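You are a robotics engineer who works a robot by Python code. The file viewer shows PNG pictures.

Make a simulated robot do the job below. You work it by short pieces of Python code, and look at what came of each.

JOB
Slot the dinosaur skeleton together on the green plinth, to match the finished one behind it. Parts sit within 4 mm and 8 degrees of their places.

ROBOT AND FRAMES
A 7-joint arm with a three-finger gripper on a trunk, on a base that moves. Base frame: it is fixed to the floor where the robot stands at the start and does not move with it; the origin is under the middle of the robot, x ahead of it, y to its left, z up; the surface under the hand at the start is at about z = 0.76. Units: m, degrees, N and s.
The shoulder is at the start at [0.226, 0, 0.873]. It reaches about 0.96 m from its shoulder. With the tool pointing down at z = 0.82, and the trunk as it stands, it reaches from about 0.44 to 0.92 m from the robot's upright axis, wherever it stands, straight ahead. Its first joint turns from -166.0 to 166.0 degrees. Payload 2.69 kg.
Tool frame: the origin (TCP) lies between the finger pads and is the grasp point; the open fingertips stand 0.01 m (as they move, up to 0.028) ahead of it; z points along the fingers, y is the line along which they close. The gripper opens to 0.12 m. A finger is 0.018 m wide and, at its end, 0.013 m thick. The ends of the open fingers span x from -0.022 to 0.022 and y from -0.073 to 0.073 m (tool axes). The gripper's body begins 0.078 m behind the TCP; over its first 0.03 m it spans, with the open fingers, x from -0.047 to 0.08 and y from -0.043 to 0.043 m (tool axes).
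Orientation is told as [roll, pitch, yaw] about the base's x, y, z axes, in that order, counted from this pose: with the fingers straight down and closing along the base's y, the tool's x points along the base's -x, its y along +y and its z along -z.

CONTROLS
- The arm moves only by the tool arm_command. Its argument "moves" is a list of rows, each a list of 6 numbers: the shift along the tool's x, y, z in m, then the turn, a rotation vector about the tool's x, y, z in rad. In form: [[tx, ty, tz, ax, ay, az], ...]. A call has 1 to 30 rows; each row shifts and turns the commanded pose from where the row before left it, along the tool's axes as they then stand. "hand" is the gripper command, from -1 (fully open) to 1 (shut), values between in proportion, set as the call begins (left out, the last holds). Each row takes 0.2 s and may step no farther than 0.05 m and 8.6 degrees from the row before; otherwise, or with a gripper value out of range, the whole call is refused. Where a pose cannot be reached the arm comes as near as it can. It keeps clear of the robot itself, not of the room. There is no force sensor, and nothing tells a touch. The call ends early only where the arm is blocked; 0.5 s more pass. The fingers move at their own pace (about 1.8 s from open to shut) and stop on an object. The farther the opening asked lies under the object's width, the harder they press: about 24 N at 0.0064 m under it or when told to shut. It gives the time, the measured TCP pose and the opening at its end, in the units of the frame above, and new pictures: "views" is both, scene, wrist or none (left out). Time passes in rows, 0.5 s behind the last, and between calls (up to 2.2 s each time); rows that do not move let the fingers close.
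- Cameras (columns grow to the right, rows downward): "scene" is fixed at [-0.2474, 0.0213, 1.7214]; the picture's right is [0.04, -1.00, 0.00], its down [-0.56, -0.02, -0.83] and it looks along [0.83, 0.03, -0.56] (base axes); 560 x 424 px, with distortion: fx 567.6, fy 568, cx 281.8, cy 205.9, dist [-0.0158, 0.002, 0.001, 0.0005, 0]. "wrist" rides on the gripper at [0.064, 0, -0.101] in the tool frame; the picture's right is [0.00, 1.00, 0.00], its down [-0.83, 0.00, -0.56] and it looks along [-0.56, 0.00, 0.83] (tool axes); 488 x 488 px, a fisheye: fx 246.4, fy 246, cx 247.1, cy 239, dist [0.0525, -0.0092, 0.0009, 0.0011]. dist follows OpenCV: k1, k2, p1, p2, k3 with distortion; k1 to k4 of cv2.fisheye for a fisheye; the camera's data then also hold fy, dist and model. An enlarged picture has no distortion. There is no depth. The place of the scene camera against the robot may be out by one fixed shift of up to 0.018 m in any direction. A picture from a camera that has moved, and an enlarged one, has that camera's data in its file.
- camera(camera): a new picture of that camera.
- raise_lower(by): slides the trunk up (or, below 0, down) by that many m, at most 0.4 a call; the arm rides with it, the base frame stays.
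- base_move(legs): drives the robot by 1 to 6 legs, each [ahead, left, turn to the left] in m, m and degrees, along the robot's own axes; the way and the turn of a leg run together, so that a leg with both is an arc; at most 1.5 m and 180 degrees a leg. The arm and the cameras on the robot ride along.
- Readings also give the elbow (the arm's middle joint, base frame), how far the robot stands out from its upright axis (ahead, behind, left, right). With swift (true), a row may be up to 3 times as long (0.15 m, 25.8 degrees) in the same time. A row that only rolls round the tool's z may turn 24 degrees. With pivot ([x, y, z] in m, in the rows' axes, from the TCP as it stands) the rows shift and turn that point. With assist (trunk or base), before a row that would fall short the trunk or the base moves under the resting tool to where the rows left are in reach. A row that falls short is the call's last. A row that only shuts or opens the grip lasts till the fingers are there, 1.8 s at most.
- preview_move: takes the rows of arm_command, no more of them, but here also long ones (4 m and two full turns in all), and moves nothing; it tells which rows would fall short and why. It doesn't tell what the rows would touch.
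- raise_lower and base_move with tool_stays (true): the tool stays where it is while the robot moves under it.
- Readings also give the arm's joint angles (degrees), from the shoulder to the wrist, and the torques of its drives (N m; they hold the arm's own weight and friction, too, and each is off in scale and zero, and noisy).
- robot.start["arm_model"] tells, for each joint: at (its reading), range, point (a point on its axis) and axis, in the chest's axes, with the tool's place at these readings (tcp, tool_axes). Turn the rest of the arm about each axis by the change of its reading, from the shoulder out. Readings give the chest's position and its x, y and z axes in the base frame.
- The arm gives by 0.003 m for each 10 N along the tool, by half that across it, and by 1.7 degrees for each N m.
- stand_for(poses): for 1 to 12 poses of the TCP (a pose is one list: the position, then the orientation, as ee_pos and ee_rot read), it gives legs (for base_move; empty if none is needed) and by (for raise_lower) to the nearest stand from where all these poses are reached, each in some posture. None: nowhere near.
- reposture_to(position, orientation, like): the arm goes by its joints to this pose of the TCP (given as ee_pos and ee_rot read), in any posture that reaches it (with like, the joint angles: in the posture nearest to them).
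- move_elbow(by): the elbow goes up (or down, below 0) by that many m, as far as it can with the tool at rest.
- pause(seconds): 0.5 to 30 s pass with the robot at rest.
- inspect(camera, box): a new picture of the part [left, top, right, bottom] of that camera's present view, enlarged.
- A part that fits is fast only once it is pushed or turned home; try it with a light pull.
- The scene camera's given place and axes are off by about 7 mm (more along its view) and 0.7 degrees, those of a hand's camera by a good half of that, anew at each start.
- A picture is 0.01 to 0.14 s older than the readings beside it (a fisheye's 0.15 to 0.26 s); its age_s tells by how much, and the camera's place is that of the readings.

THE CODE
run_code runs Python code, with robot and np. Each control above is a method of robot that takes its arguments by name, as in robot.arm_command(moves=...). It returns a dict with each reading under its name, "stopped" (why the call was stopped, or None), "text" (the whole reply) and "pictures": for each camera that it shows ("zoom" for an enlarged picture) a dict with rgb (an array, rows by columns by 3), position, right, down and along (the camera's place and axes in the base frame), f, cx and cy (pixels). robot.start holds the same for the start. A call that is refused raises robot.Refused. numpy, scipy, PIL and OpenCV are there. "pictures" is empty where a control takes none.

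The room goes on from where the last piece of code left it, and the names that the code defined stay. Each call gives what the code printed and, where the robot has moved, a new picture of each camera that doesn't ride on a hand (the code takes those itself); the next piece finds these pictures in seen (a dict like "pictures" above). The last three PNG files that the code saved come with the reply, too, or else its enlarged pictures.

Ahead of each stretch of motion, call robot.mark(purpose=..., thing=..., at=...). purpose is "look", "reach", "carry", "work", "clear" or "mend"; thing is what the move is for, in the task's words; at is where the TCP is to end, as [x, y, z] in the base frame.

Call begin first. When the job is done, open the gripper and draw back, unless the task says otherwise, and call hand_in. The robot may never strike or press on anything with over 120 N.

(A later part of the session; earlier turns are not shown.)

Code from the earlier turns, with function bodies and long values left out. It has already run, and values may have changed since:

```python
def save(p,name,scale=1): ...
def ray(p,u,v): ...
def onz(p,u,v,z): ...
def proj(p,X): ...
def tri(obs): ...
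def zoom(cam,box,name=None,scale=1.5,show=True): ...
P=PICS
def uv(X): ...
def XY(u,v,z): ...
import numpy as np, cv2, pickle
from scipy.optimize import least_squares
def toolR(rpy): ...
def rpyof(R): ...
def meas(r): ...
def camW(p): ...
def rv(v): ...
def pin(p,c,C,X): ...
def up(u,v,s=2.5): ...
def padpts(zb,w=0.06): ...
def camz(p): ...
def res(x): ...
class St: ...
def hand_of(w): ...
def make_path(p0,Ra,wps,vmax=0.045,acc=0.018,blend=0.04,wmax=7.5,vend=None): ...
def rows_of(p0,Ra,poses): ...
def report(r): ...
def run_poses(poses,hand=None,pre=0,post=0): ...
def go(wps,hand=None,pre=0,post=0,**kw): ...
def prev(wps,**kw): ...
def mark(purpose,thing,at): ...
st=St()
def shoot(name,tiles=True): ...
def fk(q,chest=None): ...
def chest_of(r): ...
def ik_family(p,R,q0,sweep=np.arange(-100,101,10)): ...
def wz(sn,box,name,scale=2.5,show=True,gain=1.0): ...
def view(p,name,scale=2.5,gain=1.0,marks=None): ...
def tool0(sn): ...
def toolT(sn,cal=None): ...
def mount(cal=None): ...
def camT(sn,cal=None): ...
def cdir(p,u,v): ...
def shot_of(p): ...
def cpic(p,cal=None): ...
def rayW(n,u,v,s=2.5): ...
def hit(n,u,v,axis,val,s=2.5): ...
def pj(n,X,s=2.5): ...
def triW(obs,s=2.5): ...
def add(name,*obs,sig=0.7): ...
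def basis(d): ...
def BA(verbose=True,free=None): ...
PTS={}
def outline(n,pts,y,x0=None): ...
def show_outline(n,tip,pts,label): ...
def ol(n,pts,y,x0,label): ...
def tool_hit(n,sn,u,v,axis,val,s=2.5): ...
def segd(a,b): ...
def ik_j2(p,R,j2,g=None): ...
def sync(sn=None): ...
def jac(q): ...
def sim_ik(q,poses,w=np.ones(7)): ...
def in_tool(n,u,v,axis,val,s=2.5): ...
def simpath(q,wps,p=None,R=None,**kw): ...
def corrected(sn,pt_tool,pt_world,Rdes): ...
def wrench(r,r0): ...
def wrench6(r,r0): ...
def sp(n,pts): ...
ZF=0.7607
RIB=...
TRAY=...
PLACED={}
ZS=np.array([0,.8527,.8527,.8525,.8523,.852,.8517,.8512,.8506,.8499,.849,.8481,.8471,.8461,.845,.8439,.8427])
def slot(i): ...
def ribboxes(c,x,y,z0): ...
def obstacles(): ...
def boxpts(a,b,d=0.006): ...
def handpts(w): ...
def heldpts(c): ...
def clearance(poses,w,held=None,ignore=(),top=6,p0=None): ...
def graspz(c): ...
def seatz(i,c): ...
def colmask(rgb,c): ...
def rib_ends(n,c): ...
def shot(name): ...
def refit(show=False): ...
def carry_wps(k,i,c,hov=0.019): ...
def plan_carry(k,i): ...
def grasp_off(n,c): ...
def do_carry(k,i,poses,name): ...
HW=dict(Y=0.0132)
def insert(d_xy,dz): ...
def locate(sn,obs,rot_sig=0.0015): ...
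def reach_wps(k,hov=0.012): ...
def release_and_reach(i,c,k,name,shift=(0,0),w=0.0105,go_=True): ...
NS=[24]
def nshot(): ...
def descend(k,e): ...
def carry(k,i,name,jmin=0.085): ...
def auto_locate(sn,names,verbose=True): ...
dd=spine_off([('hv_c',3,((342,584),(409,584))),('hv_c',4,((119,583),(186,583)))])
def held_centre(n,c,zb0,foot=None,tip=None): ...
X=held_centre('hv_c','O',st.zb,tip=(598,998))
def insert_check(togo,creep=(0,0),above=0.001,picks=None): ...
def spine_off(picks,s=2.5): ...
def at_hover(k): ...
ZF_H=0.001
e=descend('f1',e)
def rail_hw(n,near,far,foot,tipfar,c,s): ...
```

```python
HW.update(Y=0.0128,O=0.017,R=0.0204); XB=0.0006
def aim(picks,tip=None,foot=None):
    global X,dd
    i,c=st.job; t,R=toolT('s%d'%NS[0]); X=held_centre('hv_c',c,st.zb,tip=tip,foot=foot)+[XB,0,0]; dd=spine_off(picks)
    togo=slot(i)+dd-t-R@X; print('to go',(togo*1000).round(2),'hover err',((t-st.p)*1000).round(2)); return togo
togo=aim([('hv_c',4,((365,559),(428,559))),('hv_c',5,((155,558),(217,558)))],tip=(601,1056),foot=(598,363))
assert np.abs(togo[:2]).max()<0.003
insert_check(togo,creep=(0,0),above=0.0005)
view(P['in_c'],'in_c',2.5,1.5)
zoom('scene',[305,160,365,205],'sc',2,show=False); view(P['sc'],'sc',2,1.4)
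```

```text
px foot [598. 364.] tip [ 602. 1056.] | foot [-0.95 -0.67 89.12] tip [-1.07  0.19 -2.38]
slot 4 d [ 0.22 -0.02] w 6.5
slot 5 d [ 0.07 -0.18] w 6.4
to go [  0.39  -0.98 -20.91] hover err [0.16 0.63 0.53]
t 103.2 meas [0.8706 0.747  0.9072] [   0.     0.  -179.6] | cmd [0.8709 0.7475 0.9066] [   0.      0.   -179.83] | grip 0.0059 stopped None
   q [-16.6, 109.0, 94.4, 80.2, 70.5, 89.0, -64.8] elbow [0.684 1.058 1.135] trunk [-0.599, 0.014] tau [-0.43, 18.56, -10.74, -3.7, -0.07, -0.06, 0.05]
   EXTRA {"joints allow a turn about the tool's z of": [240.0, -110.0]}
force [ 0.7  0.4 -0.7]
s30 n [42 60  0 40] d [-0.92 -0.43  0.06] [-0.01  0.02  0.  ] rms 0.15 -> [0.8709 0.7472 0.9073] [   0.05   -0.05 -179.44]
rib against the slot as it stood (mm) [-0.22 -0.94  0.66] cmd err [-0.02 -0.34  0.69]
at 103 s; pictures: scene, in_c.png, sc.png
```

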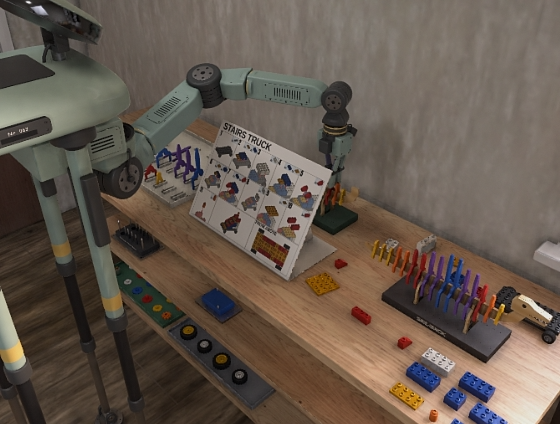

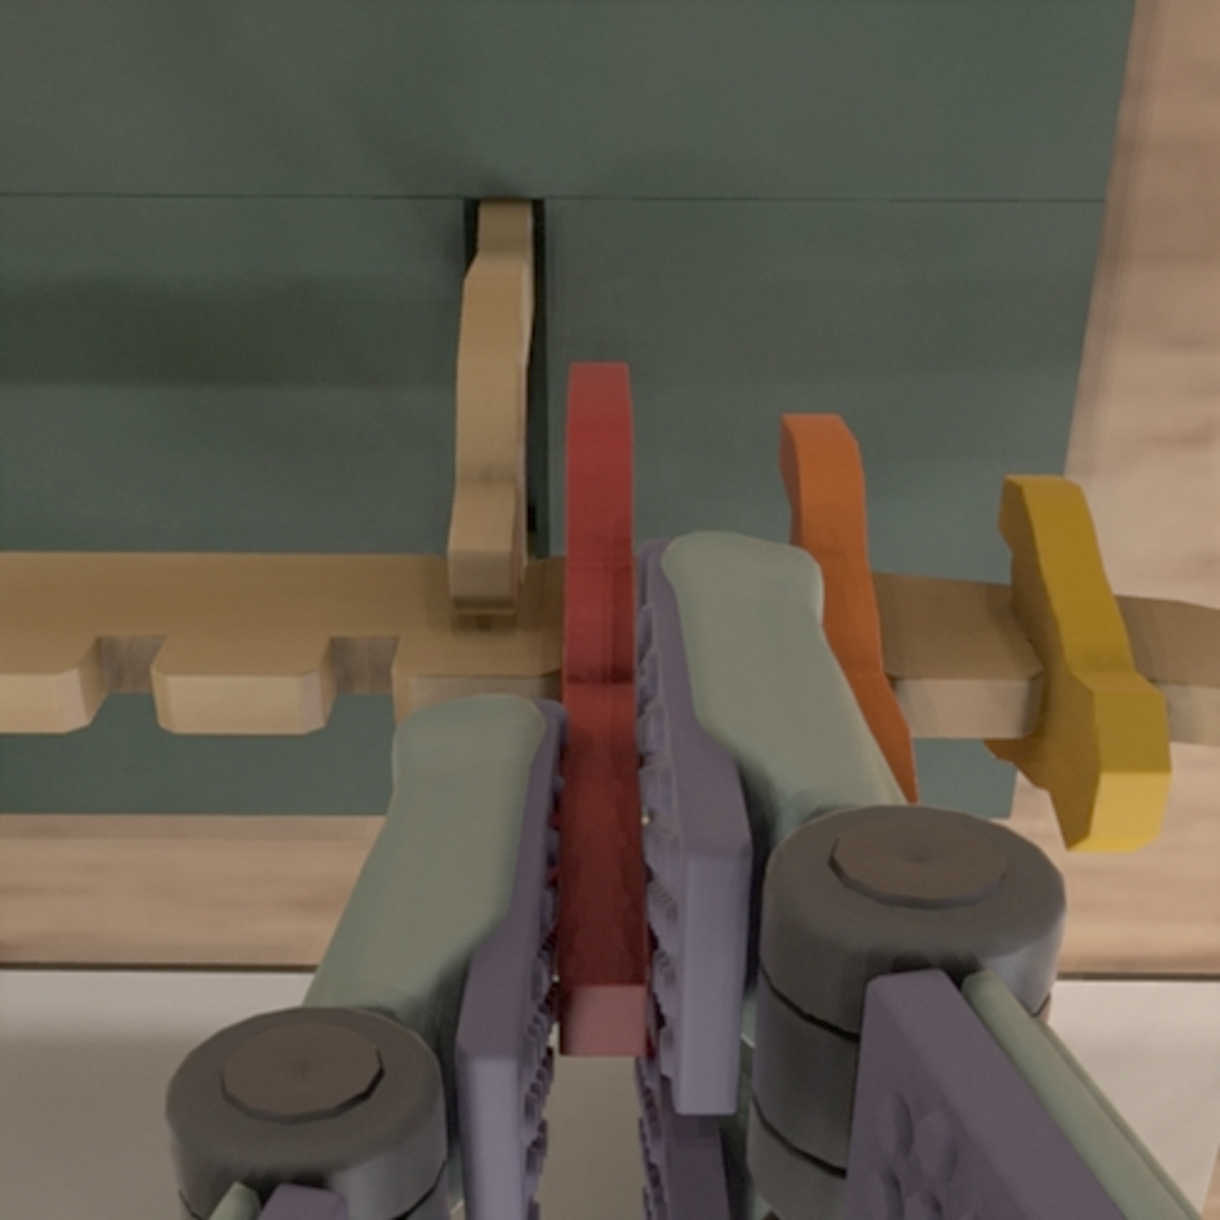

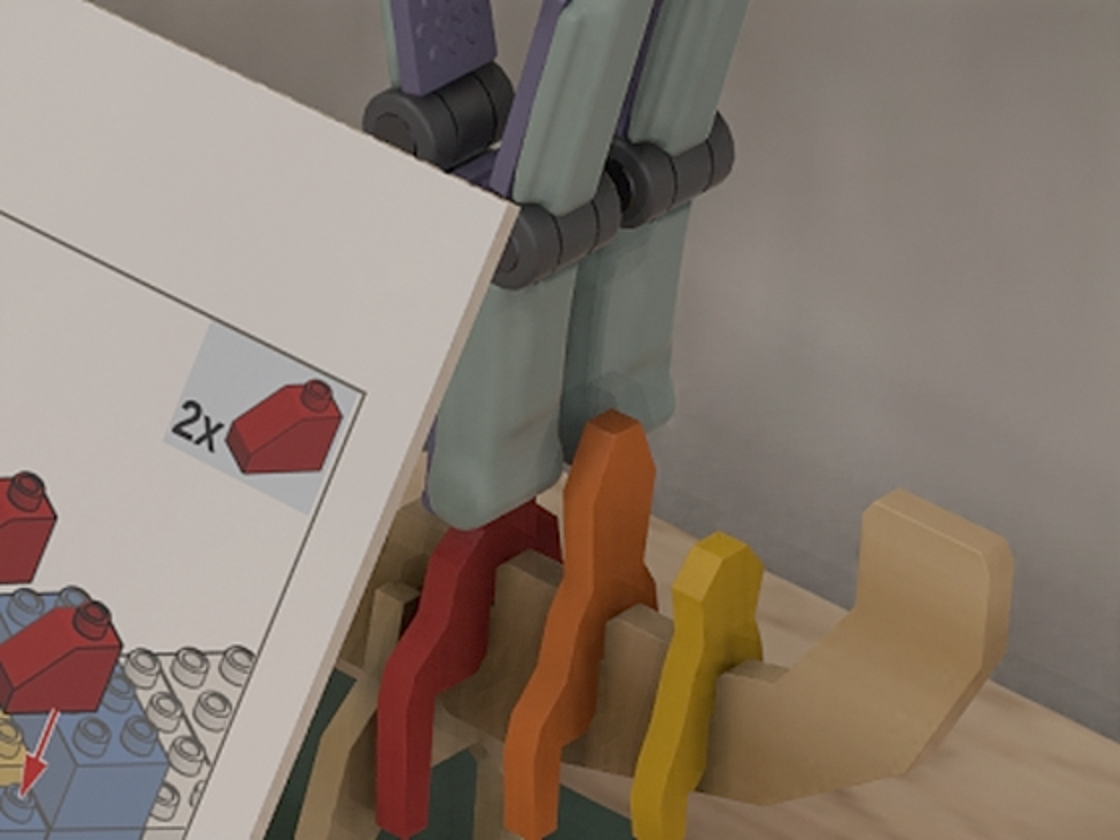

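```python
def engaged(picks):
    i,c=st.job; d2=spine_off(picks); t,R=toolT('s%d'%NS[0]); print('rib - spine now',((t+R@X-slot(i)-d2)*1000).round(2))
engaged([('in_c',4,((330,637),(399,637))),('in_c',5,((99,636),(167,636)))])
FULL=dict(Y='yellow rib',O='orange rib',R='red rib',P='purple rib',B='blue rib')
def next_rib(k,j,shift,w=0.0102):
    i,c=st.job; cn=TRAY[k]
    if release_and_reach(i,c,k,(FULL[c],FULL[cn]),shift=shift,w=w) is None: return
    e=at_hover(k)
    if np.abs(e[:2]).max()>0.004: view(P['th'],'th',2,1.3); print('STOP: rib not where expected'); return
    e=descend(k,e); st.zb-=ZF_H
    if carry(k,j,FULL[cn]):
        view(P['hv_w'],'hv_w',2,1.5); view(P['hv_c'],'hv_c',2.5,1.5); t,R=auto_locate('s%d'%NS[0],['hv_c','hv_w']); st.log[-1][2]['avg']=(t,R); print('err',(t-st.p)*1000)
next_rib('f2',16,(0,0.0011))
```

```text
slot 4 d [-0.04 -1.02] w 6.5
slot 5 d [-0.24 -1.24] w 6.4
rib - spine now [0.06 0.09 0.66]
clear(mm,row/21): hand-rib2 1@0, hand-f2 12@23, hand-spine 17@0, hand-rib1 23@0, hand-f3 25@23
t 104.2 meas [0.8724 0.7475 0.9069] [   0.1   -0.  -179.8] | cmd [0.8709 0.7486 0.9066] [   0.      0.   -179.83] | grip 0.01 stopped None
   q [-16.6, 109.0, 94.4, 80.2, 70.5, 89.0, -64.4] elbow [0.684 1.058 1.135] trunk [-0.599, 0.014] tau [-0.48, 18.48, -10.54, -4.13, 0.08, 0.03, 0.01]
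   EXTRA {"joints allow a turn about the tool's z of": [240.0, -110.0]}
t 108.8 meas [0.6171 1.2522 0.8492] [   0.1   -0.  -179.8] | cmd [0.6167 1.2518 0.8487] [   0.      0.   -179.55] | grip 0.01 stopped None
   q [-109.1, 96.5, 82.5, 128.9, 80.1, 91.7, -22.1] elbow [0.273 1.353 1.068] trunk [-0.599, 0.014] tau [-0.79, 11.99, -9.39, -2.24, 0.15, -0.12, 0.06]
   EXTRA {"joints allow a turn about the tool's z of": [190.0, -150.0]}
refit [0.16 0.07 0.03] [-0.02 -0.   -0.01] last res [ 1.34  0.46  0.07 -0.09  0.09 -0.13]
rib tip world [0.621  1.253  0.8087] in tool [ 2.92 -0.8  40.09] foot hw [6.6 0.2]
t 109.9 meas [0.6205 1.2529 0.8199] [   0.1   -0.  -179.8] | cmd [0.6198 1.2527 0.8206] [   0.02    0.   -179.56] | grip 0.0188 stopped None
   q [-108.7, 94.7, 86.7, 129.1, 84.1, 89.6, -22.3] elbow [0.276 1.357 1.053] trunk [-0.599, 0.014] tau [-0.71, 12.48, -9.87, -1.01, 0.14, -0.09, 0.02]
   EXTRA {"joints allow a turn about the tool's z of": [190.0, -150.0]}
rib tip world [0.6223 1.254  0.8087] in tool [ 1.19 -0.34 11.03] foot hw [6.3 0.2]
refit [ 0.16  0.1  -0.11] [-0.   -0.02 -0.01] last res [ 1.2   0.87 -0.8  -0.1   0.07 -0.07]
zb 0.05942526475710053
clear(mm,row/18): part-spine 0@15, hand-f3 13@0, hand-spine 17@20, hand-b2 33@0, hand-traywall 34@0, part-traywall 38@0
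n 15 end q [-54. 108.  89.  96.  72.  89. -43.] j2 range 95.0 112.0 j6 max 101.0 card min 0.132 at 14
t 114.5 meas [0.8681 1.0348 0.9026] [   0.1   -0.  -179.8] | cmd [0.8697 1.0345 0.9017] [   0.      0.   -179.83] | grip 0.006 stopped None
   q [-54.4, 107.4, 89.0, 95.7, 72.4, 89.2, -43.1] elbow [0.58  1.257 1.132] trunk [-0.599, 0.014] tau [-0.15, 16.94, -10.98, -3.68, 0.0, 0.01, 0.01]
   EXTRA {"joints allow a turn about the tool's z of": [210.0, -130.0]}
s33 n [22  0  0  1] d [ 0.12  0.   -0.74] [ 0.   -0.01 -0.02] rms 0.09 -> [0.869  1.035  0.9019] [   0.14   -0.06 -179.73]
err [-0.6305  0.4902  0.2046]
at 115 s; pictures: scene, hv_w.png, hv_c.png
```

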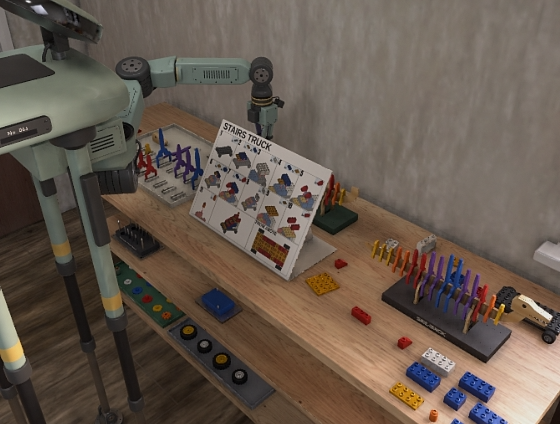

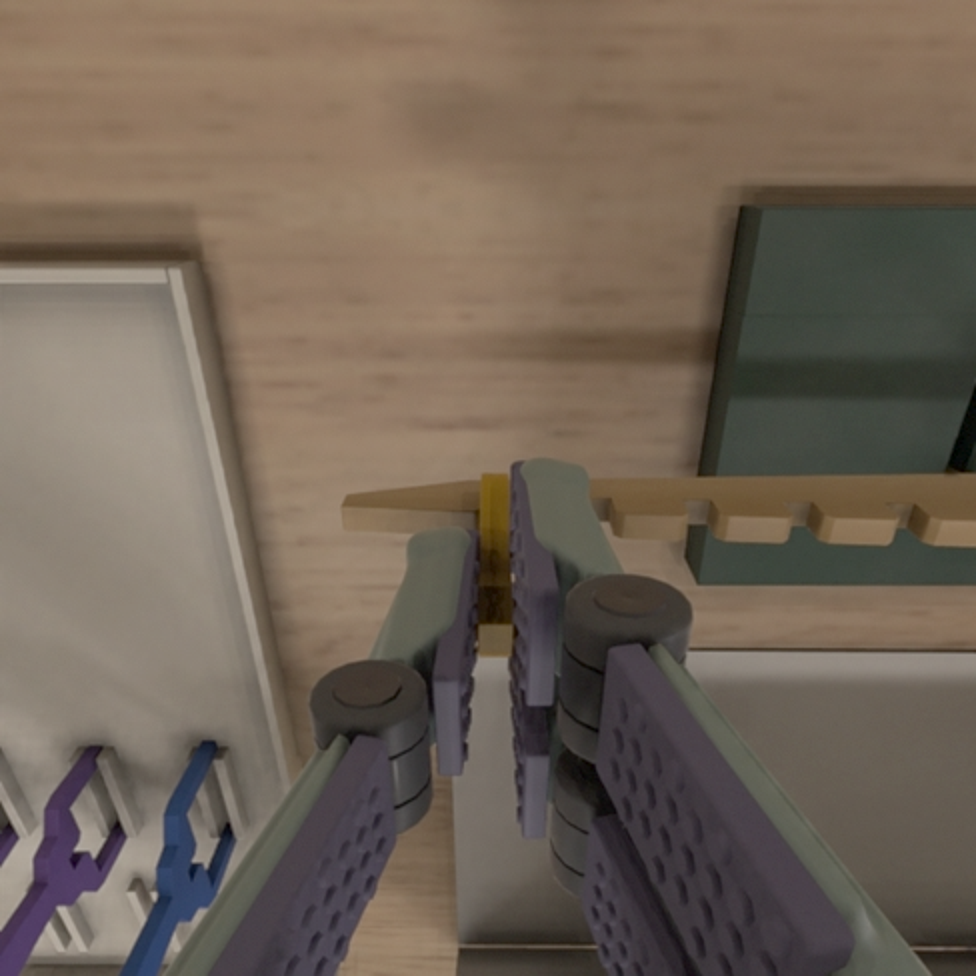

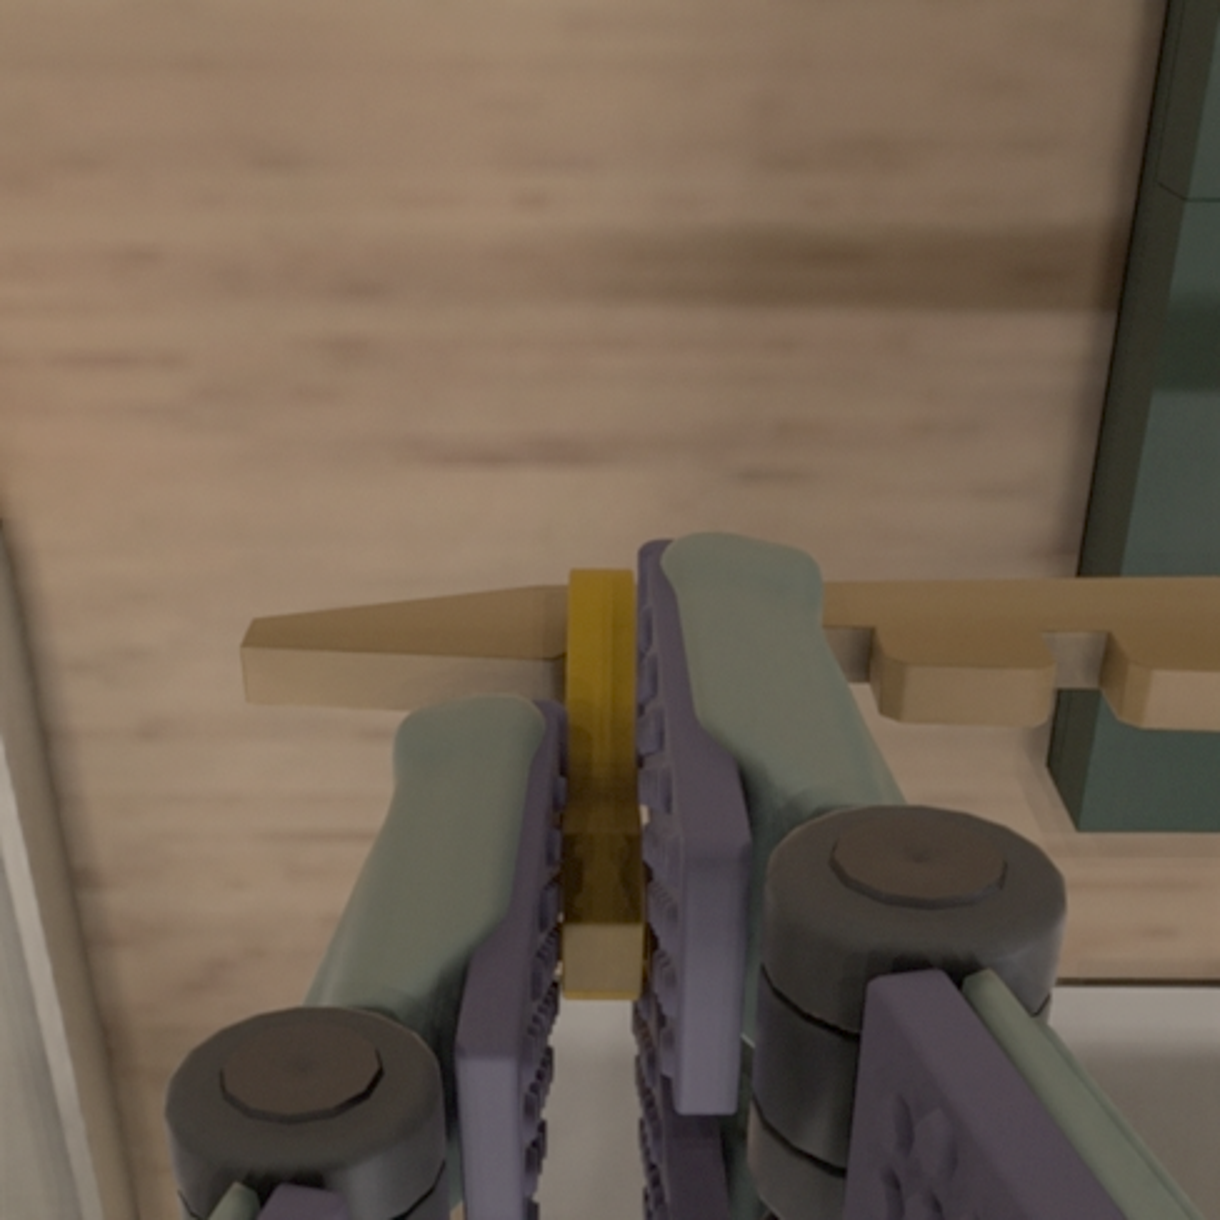

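```python
import inspect as _i
print(st.p, st.job, st.zb, NS)
print(RIB, HW)
print({k:np.round(v,4) if not isinstance(v,str) else v for k,v in PTS.items()})
print(PLACED)
print([np.round(slot(i),4) for i in range(1,17)])
```

```text
[0.8697 1.0345 0.9017] (16, 'Y') 0.058425264757100526 [33]
{'Y': {'h': 0.048, 'hw': 0.014, 's': 0.02, 'sh': 0.026, 'g': 0.014}, 'O': {'h': 0.066, 'hw': 0.018, 's': 0.026, 'sh': 0.038, 'g': 0.021}, 'R': {'h': 0.0915, 'hw': 0.023, 's': 0.035, 'sh': 0.05, 'g': 0.027}, 'P': {'h': 0.1155, 'hw': 0.0265, 's': 0.0438, 'sh': 0.058, 'g': 0.031}, 'B': {'h': 0.1375, 'hw': 0.029, 's': 0.0495, 'sh': 0.064, 'g': 0.035}} {'Y': 0.0128, 'O': 0.017, 'R': 0.0204}
{'b0': array([0.7023, 1.156 , 0.8983]), 'b1': array([0.7021, 1.205 , 0.8761]), 'b2': array([0.7017, 1.2541, 0.876 ]), 'f1': array([0.6171, 1.2049, 0.8519]), 'f0': array([0.6174, 1.1549, 0.8081]), 'f2': array([0.6167, 1.2518, 0.8085]), 'f3': array([0.6163, 1.3027, 0.852 ]), 'f4': array([0.6155, 1.3514, 0.8517]), 'f6': array([0.6153, 1.4499, 0.8756]), 'f8': array([0.6144, 1.5486, 0.8258]), 'f7': array([0.6158, 1.5002, 0.8058]), 'b4': array([0.701 , 1.3521, 0.8982]), 'b5': array([0.7008, 1.4021, 0.8753]), 'b7': array([0.6998, 1.5002, 0.826 ]), 'b8': array([0.6993, 1.5498, 0.8257]), 'trFR': array([0.5664, 1.1187, 0.7742]), 'trFL': array([0.563 , 1.5832, 0.7722]), 'gFRt': array([0.8166, 0.6868, 0.779 ]), 'tab_gFRb': array([0.817 , 0.6865, 0.7578]), 'gBRt': array([0.9258, 0.6871, 0.7791]), 's1nr': array([0.8422, 0.7543, 0.779 ]), 's1nl': array([0.8414, 0.7642, 0.7793]), 's1fr': array([0.9002, 0.7547, 0.7791]), 's1fl': array([0.9002, 0.7645, 0.7794]), 'cardTL': array([0.7328, 1.0539, 1.0219]), 'm_blueT': array([0.7576, 0.2985, 0.9409]), 'm_blueH': array([0.7579, 0.2766, 0.9412]), 'm_purT2': array([0.7577, 0.3427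, 0.9233]), 'm_purT1': array([0.7576, 0.3208, 0.9242]), 'm_redT2': array([0.7571, 0.3868, 0.9059]), 'm_redT1': array([0.7575, 0.3647, 0.9066]), 'm_purH2': array([0.7588, 0.255 , 0.9244]), 'm_purH1': array([0.7587, 0.2329, 0.9247]), 'm_redH': array([0.7584, 0.2104, 0.9092]), 'm_orH': array([0.7587, 0.1885, 0.8931]), 'm_yeH': array([0.7586, 0.1665, 0.8812]), 'm_ye16': array([0.757 , 0.4971, 0.8714]), 'mFLt': array([0.703 , 0.4283, 0.7781]), 'tab_mFLb': array([0.7026, 0.4279, 0.7579]), 'mFRt': array([0.7049, 0.1482, 0.7793]), 'tab_mFRb': array([0.7048, 0.1488, 0.7579]), 'm_eye': array([0.7504, 0.1224, 0.9135]), 'b6': array([0.7002, 1.451 , 0.8069]), 'trBL': array([0.9084, 1.589 , 0.7707]), 'tab_gFLb': array([0.8154, 0.9661, 0.7579]), 'gFLt': array([0.8152, 0.9661, 0.7789]), 'nk1': array([0.8523, 1.1713, 0.8347]), 'nk2': array([0.8531, 1.1506, 0.833 ]), 'nk3': array([0.8475, 1.1498, 0.8322]), 'nk4': array([0.8467, 1.1707, 0.8338]), 'tail_f': array([0.8514, 1.5687, 0.7779]), 'tail_n': array([0.845 , 1.5668, 0.7788]), 'gBLt': array([0.9247, 0.9664, 0.7791]), 's2fl': array([0.8996, 0.8965, 0.7792]), 's2fr': array([0.8997, 0.8866, 0.7798]), 's2nl': array([0.841 , 0.8962, 0.7791]), 's2nr': array([0.8409, 0.8867, 0.7787]), 'cardfoot': array([0.7757, 1.0541, 0.7592]), 'horn1a': array([0.8815, 0.763 , 0.8515]), 'horn1b': array([0.8815, 0.7572, 0.8514]), 'horn1c': array([0.8594, 0.7622, 0.8507]), 'horn1d': array([0.8598, 0.7567, 0.8512]), 'trBR': array([0.9097, 1.1217, 0.7751])}
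{1: 'Y', 2: 'O', 3: 'R'}
[array([0.8707, 0.7045, 0.8527]), array([0.8706, 0.7265, 0.8527]), array([0.8705, 0.7485, 0.8525]), array([0.8705, 0.7705, 0.8523]), array([0.8704, 0.7925, 0.852 ]), array([0.8703, 0.8145, 0.8517]), array([0.8703, 0.8365, 0.8512]), array([0.8702, 0.8585, 0.8506]), array([0.8701, 0.8805, 0.8499]), array([0.8701, 0.9025, 0.849 ]), array([0.87  , 0.9245, 0.8481]), array([0.8699, 0.9465, 0.8471]), array([0.8699, 0.9685, 0.8461]), array([0.8698, 0.9905, 0.845 ]), array([0.8697, 1.0125, 0.8439]), array([0.8697, 1.0345, 0.8427])]
at 115 s; pictures: none, as the robot has not moved
```

```python
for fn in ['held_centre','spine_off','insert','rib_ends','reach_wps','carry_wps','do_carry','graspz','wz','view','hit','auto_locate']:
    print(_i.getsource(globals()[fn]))
view(P['hv_w'],'hv_w',2,1.5); view(P['hv_c'],'hv_c',2.5,1.5)
```

```text
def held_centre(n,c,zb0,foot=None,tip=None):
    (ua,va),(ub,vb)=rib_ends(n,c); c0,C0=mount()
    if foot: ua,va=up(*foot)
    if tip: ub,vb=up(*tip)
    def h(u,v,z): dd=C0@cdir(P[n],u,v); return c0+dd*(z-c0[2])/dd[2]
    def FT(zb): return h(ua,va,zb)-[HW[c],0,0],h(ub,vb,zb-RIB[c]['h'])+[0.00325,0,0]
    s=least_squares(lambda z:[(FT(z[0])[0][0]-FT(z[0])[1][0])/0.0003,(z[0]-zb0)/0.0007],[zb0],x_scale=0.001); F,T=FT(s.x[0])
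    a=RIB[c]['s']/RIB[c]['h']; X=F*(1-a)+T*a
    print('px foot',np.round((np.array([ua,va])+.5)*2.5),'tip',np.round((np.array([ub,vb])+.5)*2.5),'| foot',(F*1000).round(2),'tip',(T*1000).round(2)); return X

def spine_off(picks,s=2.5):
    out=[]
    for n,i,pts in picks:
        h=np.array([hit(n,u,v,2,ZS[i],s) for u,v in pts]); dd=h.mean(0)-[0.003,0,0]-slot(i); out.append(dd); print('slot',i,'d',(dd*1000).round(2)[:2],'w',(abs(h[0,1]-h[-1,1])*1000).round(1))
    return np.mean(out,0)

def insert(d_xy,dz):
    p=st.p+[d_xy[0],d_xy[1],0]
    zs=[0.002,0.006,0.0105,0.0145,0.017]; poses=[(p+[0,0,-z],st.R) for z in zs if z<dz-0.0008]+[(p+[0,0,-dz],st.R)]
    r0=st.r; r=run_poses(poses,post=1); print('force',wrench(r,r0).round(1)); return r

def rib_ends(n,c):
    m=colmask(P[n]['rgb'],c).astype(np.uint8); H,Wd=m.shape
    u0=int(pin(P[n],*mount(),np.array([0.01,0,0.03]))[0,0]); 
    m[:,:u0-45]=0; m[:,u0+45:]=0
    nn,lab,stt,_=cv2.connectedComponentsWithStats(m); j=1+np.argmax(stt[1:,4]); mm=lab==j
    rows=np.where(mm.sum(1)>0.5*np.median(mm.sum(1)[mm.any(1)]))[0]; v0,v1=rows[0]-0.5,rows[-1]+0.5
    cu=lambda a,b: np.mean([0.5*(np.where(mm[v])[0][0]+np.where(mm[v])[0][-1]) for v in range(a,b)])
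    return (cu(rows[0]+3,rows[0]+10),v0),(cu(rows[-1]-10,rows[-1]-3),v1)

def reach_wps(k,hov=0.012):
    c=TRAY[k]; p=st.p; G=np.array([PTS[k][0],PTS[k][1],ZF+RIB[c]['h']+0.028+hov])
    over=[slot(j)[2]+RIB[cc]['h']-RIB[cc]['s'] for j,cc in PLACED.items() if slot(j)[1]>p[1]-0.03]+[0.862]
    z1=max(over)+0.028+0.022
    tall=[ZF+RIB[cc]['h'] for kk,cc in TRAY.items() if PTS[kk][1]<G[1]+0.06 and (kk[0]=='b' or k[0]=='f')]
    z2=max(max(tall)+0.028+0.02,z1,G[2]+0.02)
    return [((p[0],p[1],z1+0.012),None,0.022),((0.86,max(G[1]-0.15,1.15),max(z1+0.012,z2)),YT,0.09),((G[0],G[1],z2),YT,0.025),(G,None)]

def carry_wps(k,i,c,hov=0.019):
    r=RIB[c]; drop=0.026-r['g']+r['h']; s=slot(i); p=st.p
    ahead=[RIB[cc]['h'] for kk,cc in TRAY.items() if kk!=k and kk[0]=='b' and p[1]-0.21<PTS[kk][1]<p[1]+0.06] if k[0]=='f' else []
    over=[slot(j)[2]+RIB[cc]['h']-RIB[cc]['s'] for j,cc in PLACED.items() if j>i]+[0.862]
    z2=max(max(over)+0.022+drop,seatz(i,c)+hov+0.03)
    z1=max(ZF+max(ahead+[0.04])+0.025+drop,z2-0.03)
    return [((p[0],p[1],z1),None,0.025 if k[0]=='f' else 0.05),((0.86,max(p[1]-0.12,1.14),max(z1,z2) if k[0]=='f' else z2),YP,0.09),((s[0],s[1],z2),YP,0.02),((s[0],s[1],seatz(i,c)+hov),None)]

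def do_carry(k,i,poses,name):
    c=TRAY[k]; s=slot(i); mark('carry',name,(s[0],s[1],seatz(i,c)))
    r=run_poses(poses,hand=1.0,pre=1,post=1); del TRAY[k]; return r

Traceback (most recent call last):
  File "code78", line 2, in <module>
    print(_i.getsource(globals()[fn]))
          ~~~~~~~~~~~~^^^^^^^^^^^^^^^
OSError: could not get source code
at 115 s; pictures: none, as the robot has not moved
```

```python
view(P['hv_w'],'hv_w',2,1.5); view(P['hv_c'],'hv_c',2.5,1.5); view(P['gr'],'gr',2.5,1.3)
```

```text
at 115 s; pictures: hv_w.png, hv_c.png, gr.png
```

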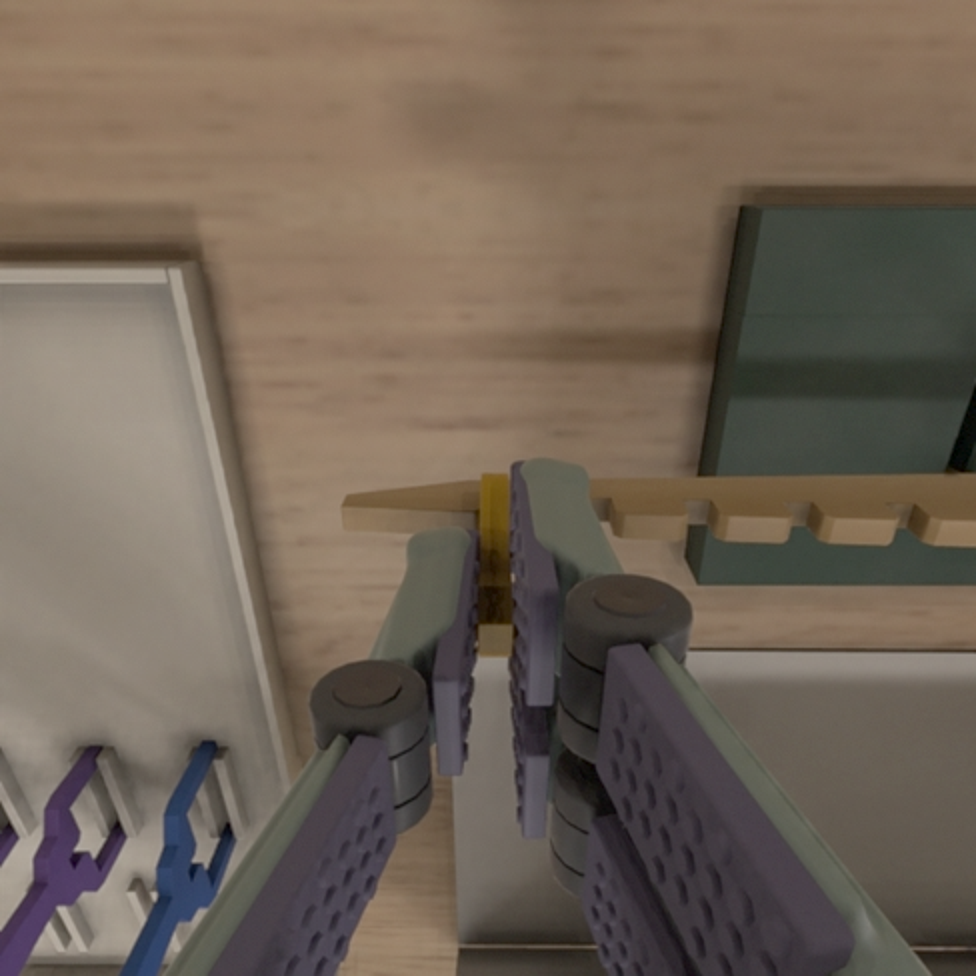

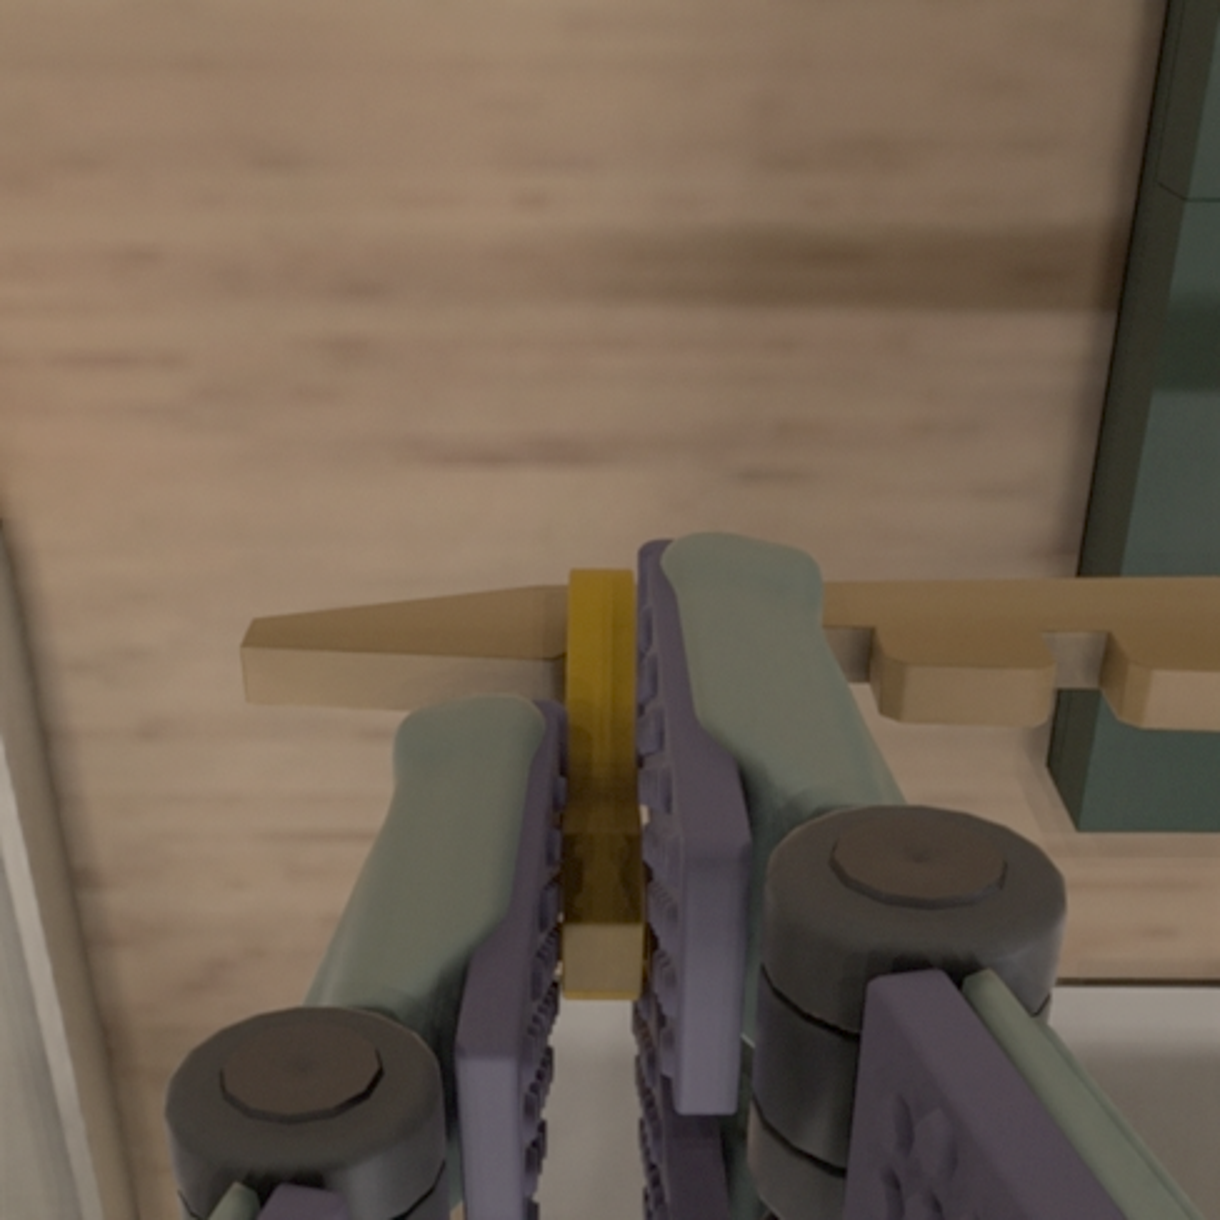

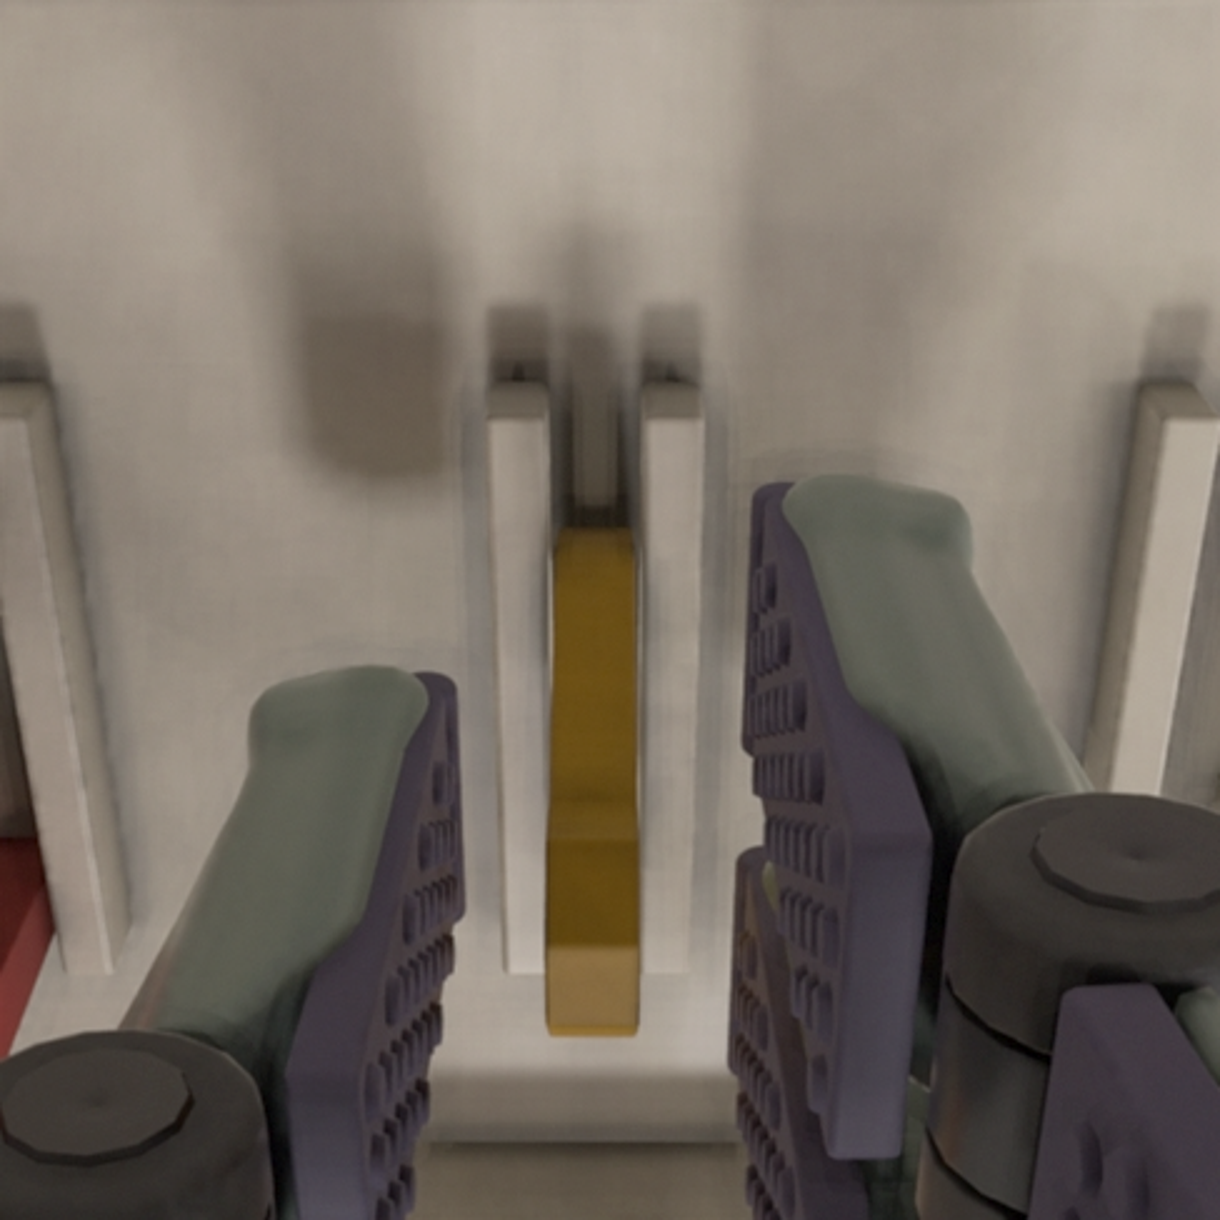

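```python
togo=aim([('hv_c',13,((1041,632),(1110,632)))],tip=(602,998),foot=(601,570))
print(hit('hv_c',874,628,2,ZS[14],2.5), slot(14), ZS)
print(hit('hv_c',241,647,2,0.85,2.5),hit('hv_c',247,702,2,0.85,2.5))
t,R=toolT('s33'); print(t,R, X)
# check with gr picture
t2,R2=toolT(shot_of(P['gr'])); print(t2)
print('foot',hit('gr',596,529,2,ZF,2.5),'tip far',hit('gr',592,1035,2,ZF+0.048,2.5),'tip near',hit('gr',592,946,2,ZF+0.048,2.5))
for u,v in [(521,418),(672,418),(527,973),(665,973)]: print(hit('gr',u,v,2,ZF+0.008,2.5))
```

```text
px foot [602. 570.] tip [602. 998.] | foot [-4.7  -0.18 58.3 ] tip [-4.77  0.18 10.3 ]
slot 13 d [-0.65 21.93] w 6.5
to go [  4.15  21.53 -20.91] hover err [-0.63  0.49  0.2 ]
[0.8721 1.0092 0.845 ] [0.8698 0.9905 0.845 ] [0.     0.8527 0.8527 0.8525 0.8523 0.852  0.8517 0.8512 0.8506 0.8499 0.849  0.8481 0.8471 0.8461 0.845  0.8439 0.8427]
[0.8719 1.0682 0.85  ] [0.8664 1.0682 0.85  ]
[0.869  1.035  0.9019] [[ 1.      0.0048 -0.001 ]
 [ 0.0048 -1.     -0.0025]
 [-0.001   0.0025 -1.    ]] [-0.0041 -0.      0.0383]
[0.6211 1.2536 0.8197]
foot [0.6286 1.254  0.7607] tip far [0.6127 1.2539 0.8087] tip near [0.6193 1.254  0.8087]
[0.6398 1.2595 0.7687]
[0.6399 1.2485 0.7687]
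[0.5923 1.2597 0.7687]
[0.5924 1.2479 0.7687]
at 115 s; pictures: none, as the robot has not moved
```

```python
togo=aim([('hv_c',14,((1041,632),(1110,632)))],tip=(602,998),foot=(601,570))
insert_check(togo,creep=(0.0002,-0.00035),above=0.0012)
view(P['in_c'],'in_c',2.5,1.5); view(P['in_w'],'in_w',2,1.5)
```

```text
px foot [602. 570.] tip [602. 998.] | foot [-4.7  -0.18 58.3 ] tip [-4.77  0.18 10.3 ]
slot 14 d [-1.02 -0.39] w 6.5
to go [  3.78  -0.79 -20.91] hover err [-0.63  0.49  0.2 ]
t 116.1 meas [0.8731 1.0342 0.8817] [   0.1   -0.  -179.8] | cmd [0.8733 1.0341 0.882 ] [   0.      0.   -179.83] | grip 0.006 stopped None
   q [-53.8, 106.0, 90.8, 95.7, 74.0, 87.6, -43.2] elbow [0.585 1.256 1.122] trunk [-0.599, 0.014] tau [0.35, 17.1, -11.05, -2.73, 0.08, -0.09, -0.01]
   EXTRA {"joints allow a turn about the tool's z of": [210.0, -130.0]}
force [ 1.3  1.  -0.3]
s34 n [19  0  0  7] d [-0.27  0.   -0.43] [-0.01 -0.   -0.04] rms 0.11 -> [0.8733 1.0342 0.8814] [   0.12   -0.02 -179.73]
rib against the slot as it stood (mm) [ 0.47 -0.    0.39] cmd err [ 0.02  0.12 -0.6 ]
at 116 s; pictures: scene, in_c.png, in_w.png
```

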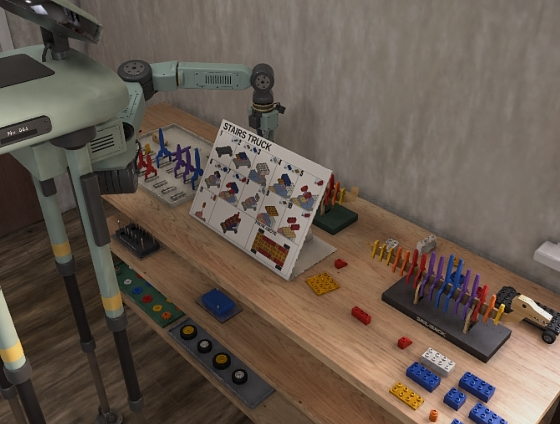

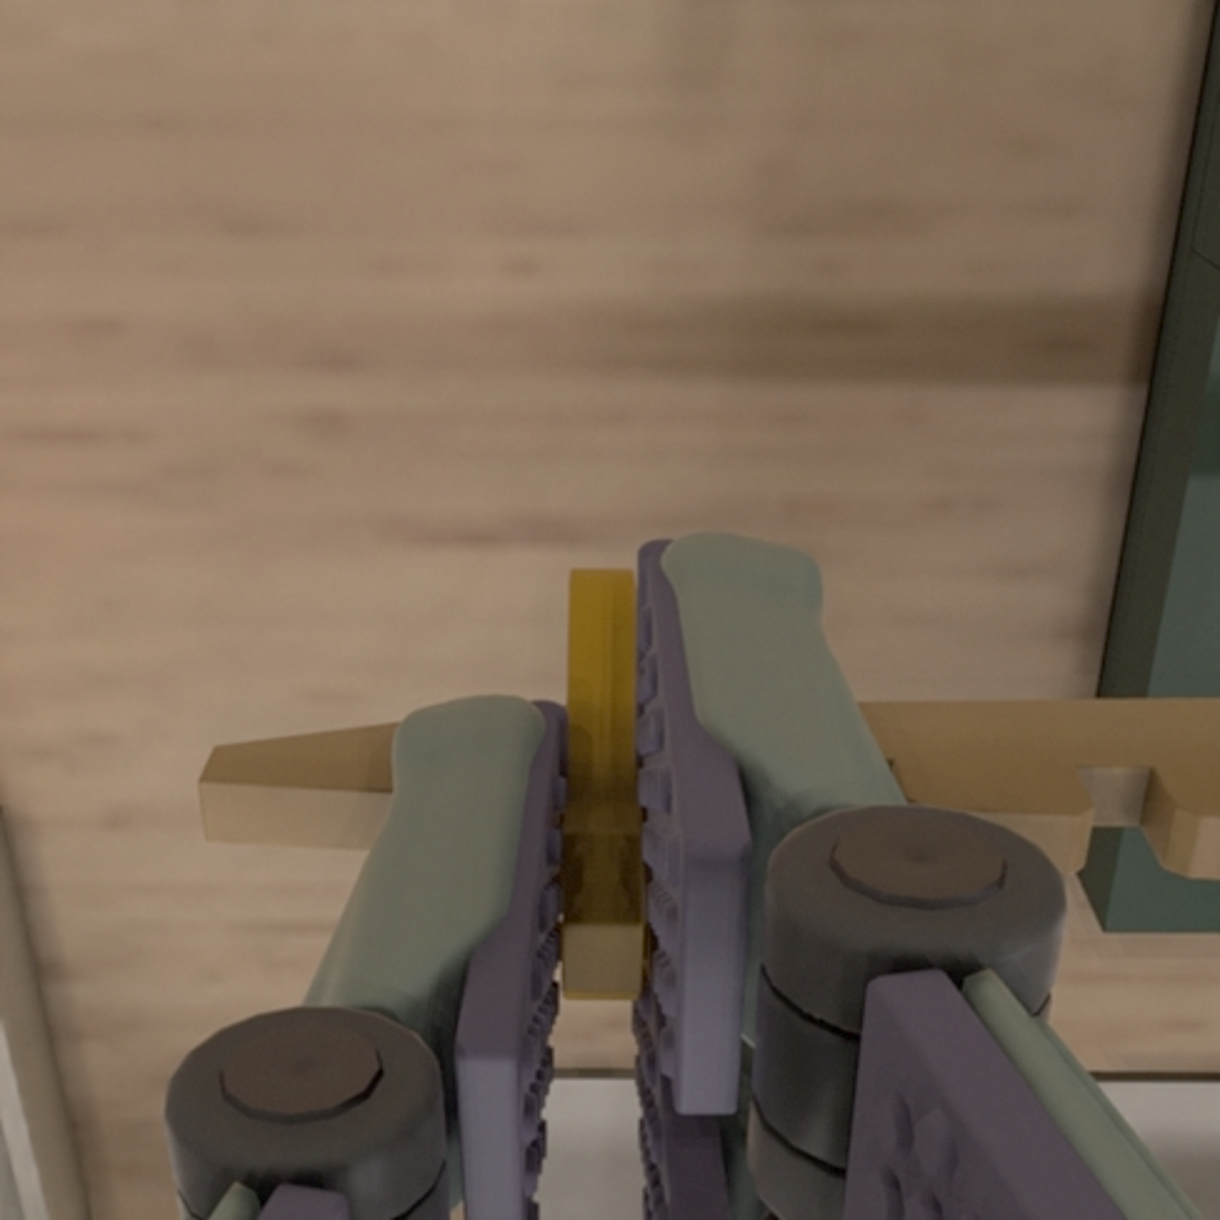

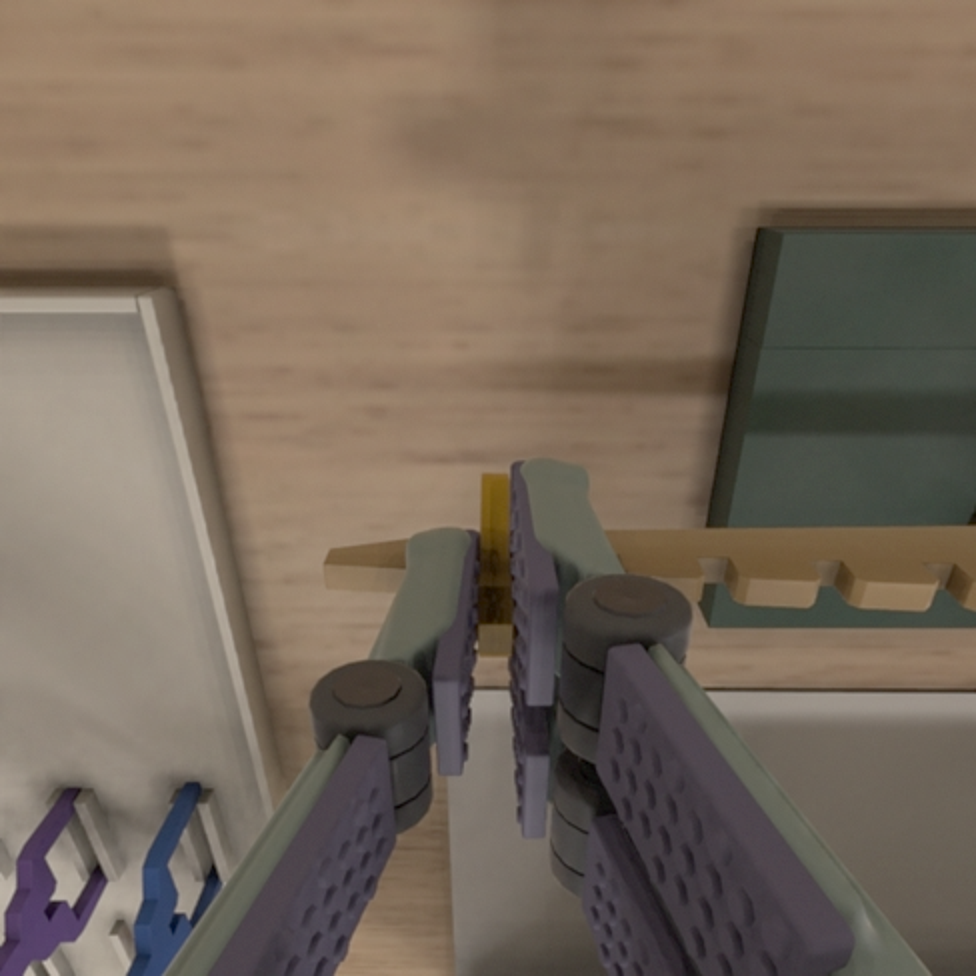

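```python
engaged([('in_c',14,((1079,768),(1154,768)))])
print(hit('in_c',200,781,2,0.85,2.5),hit('in_c',206,840,2,0.85,2.5))
rgb=P['gr']['rgb']; print(rgb[int(990/2.5),int(592/2.5)], rgb[int(700/2.5),int(592/2.5)],rgb[int(990/2.5),int(525/2.5)])
import cv2
for n,pt in [('gr',(592,990)),('gr',(592,1031)),('gr',(480,1000)),('hv_c',(602,960)),('hv_c',(450,640)),('hv_c',(450,690)),('hv_c',(450,400))]:
    a=P[n]['rgb'][int(pt[1]/2.5)-1:int(pt[1]/2.5)+2,int(pt[0]/2.5)-1:int(pt[0]/2.5)+2].mean((0,1)).astype(np.uint8); print(n,pt,a,cv2.cvtColor(a[None,None],cv2.COLOR_RGB2HSV)[0,0])
```

```text
slot 14 d [-0.92 -0.7 ] w 6.5
rib - spine now [0.37 0.32 0.39]
[0.8727 1.0675 0.85  ] [0.8671 1.0677 0.85  ]
[112  83  43] [83 56 10] [150 138 127]
gr (592, 990) [112  83  43] [ 17 157 112]
gr (592, 1031) [118  85  34] [ 18 182 118]
gr (480, 1000) [153 141 128] [ 16  42 153]
hv_c (602, 960) [72 55 34] [ 17 135  72]
hv_c (450, 640) [79 56 30] [ 16 158  79]
hv_c (450, 690) [84 67 49] [ 15 106  84]
hv_c (450, 400) [117  89  68] [ 13 107 117]
at 116 s; pictures: none, as the robot has not moved
```

```python
LOW=[False]
def colmask(rgb,c):
    hsv=cv2.cvtColor(cv2.GaussianBlur(rgb,(3,3),0),cv2.COLOR_RGB2HSV).astype(int); h,s,v=hsv[...,0],hsv[...,1],hsv[...,2]
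    if LOW[0]: return {'Y':(h>=12)&(h<=30)&(s>105),'O':(h>=3)&(h<=15)&(s>105),'R':((h<=6)|(h>=170))&(s>95),'P':(h>=125)&(h<=155)&(s>85),'B':(h>=100)&(h<=122)&(s>85)}[c]&(v>12)
    return {'Y':(h>=14)&(h<=30)&(s>170),'O':(h>=4)&(h<=15)&(s>165),'R':((h<=4)|(h>=172))&(s>130),'P':(h>=125)&(h<=152)&(s>105),'B':(h>=100)&(h<=120)&(s>110)}[c]&(v>12)
def grasp_off(n,c):
    t,R=toolT(shot_of(P[n])); LOW[0]=c in 'YO'
    try: (ua,va),(ub,vb)=rib_ends(n,c)
    finally: LOW[0]=False
    c0,C0=mount(); o=t+R@c0
    def h(u,v,z): dd=R@C0@cdir(P[n],u,v); return o+dd*(z-o[2])/dd[2]
    tip=h(ub,vb,ZF+RIB[c]['h'])+[0.00325,0,0]; ft=h(ua,va,ZF)
    hw=(ft-tip)[0]
    print('rib tip world',tip.round(4),'foot hw',((ft-tip)*1000).round(1)[:2],'px',np.round((np.array([ua,va,ub,vb])+.5)*2.5))
    if c in HW and abs(hw-HW[c])>0.002:
        print('  tip and foot disagree: using the foot'); tip[0]=ft[0]-HW[c]
    e=R.T@(tip-t); print('  in tool',(e*1000).round(2)); return tip,e
grasp_off('gr','Y'); grasp_off('th','Y')
print(TRAY, FULL)
release_and_reach(16,'Y','b6',('yellow rib','yellow rib'),shift=(0,0),w=0.0105,go_=False)
```

```text
rib tip world [0.6158 1.254  0.8087] foot hw [14.6  0.1] px [ 596.  508.  592. 1038.]
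  in tool [-5.33 -0.39 11.03]
rib tip world [0.6141 1.2529 0.8087] foot hw [14.7  0.3] px [593. 528. 591. 945.]
  in tool [-3.98 -0.74 40.11]
{'f3': 'R', 'f4': 'R', 'f6': 'P', 'f7': 'Y', 'f8': 'O', 'b0': 'B', 'b1': 'P', 'b2': 'P', 'b4': 'B', 'b6': 'Y', 'b8': 'O'} {'Y': 'yellow rib', 'O': 'orange rib', 'R': 'red rib', 'P': 'purple rib', 'B': 'blue rib'}
clear(mm,row/17): hand-spine 0@0, hand-b6 12@19, hand-wall 35@0, hand-f6 37@19, hand-b4 41@12
NOT RUN []
at 116 s; pictures: none, as the robot has not moved
```

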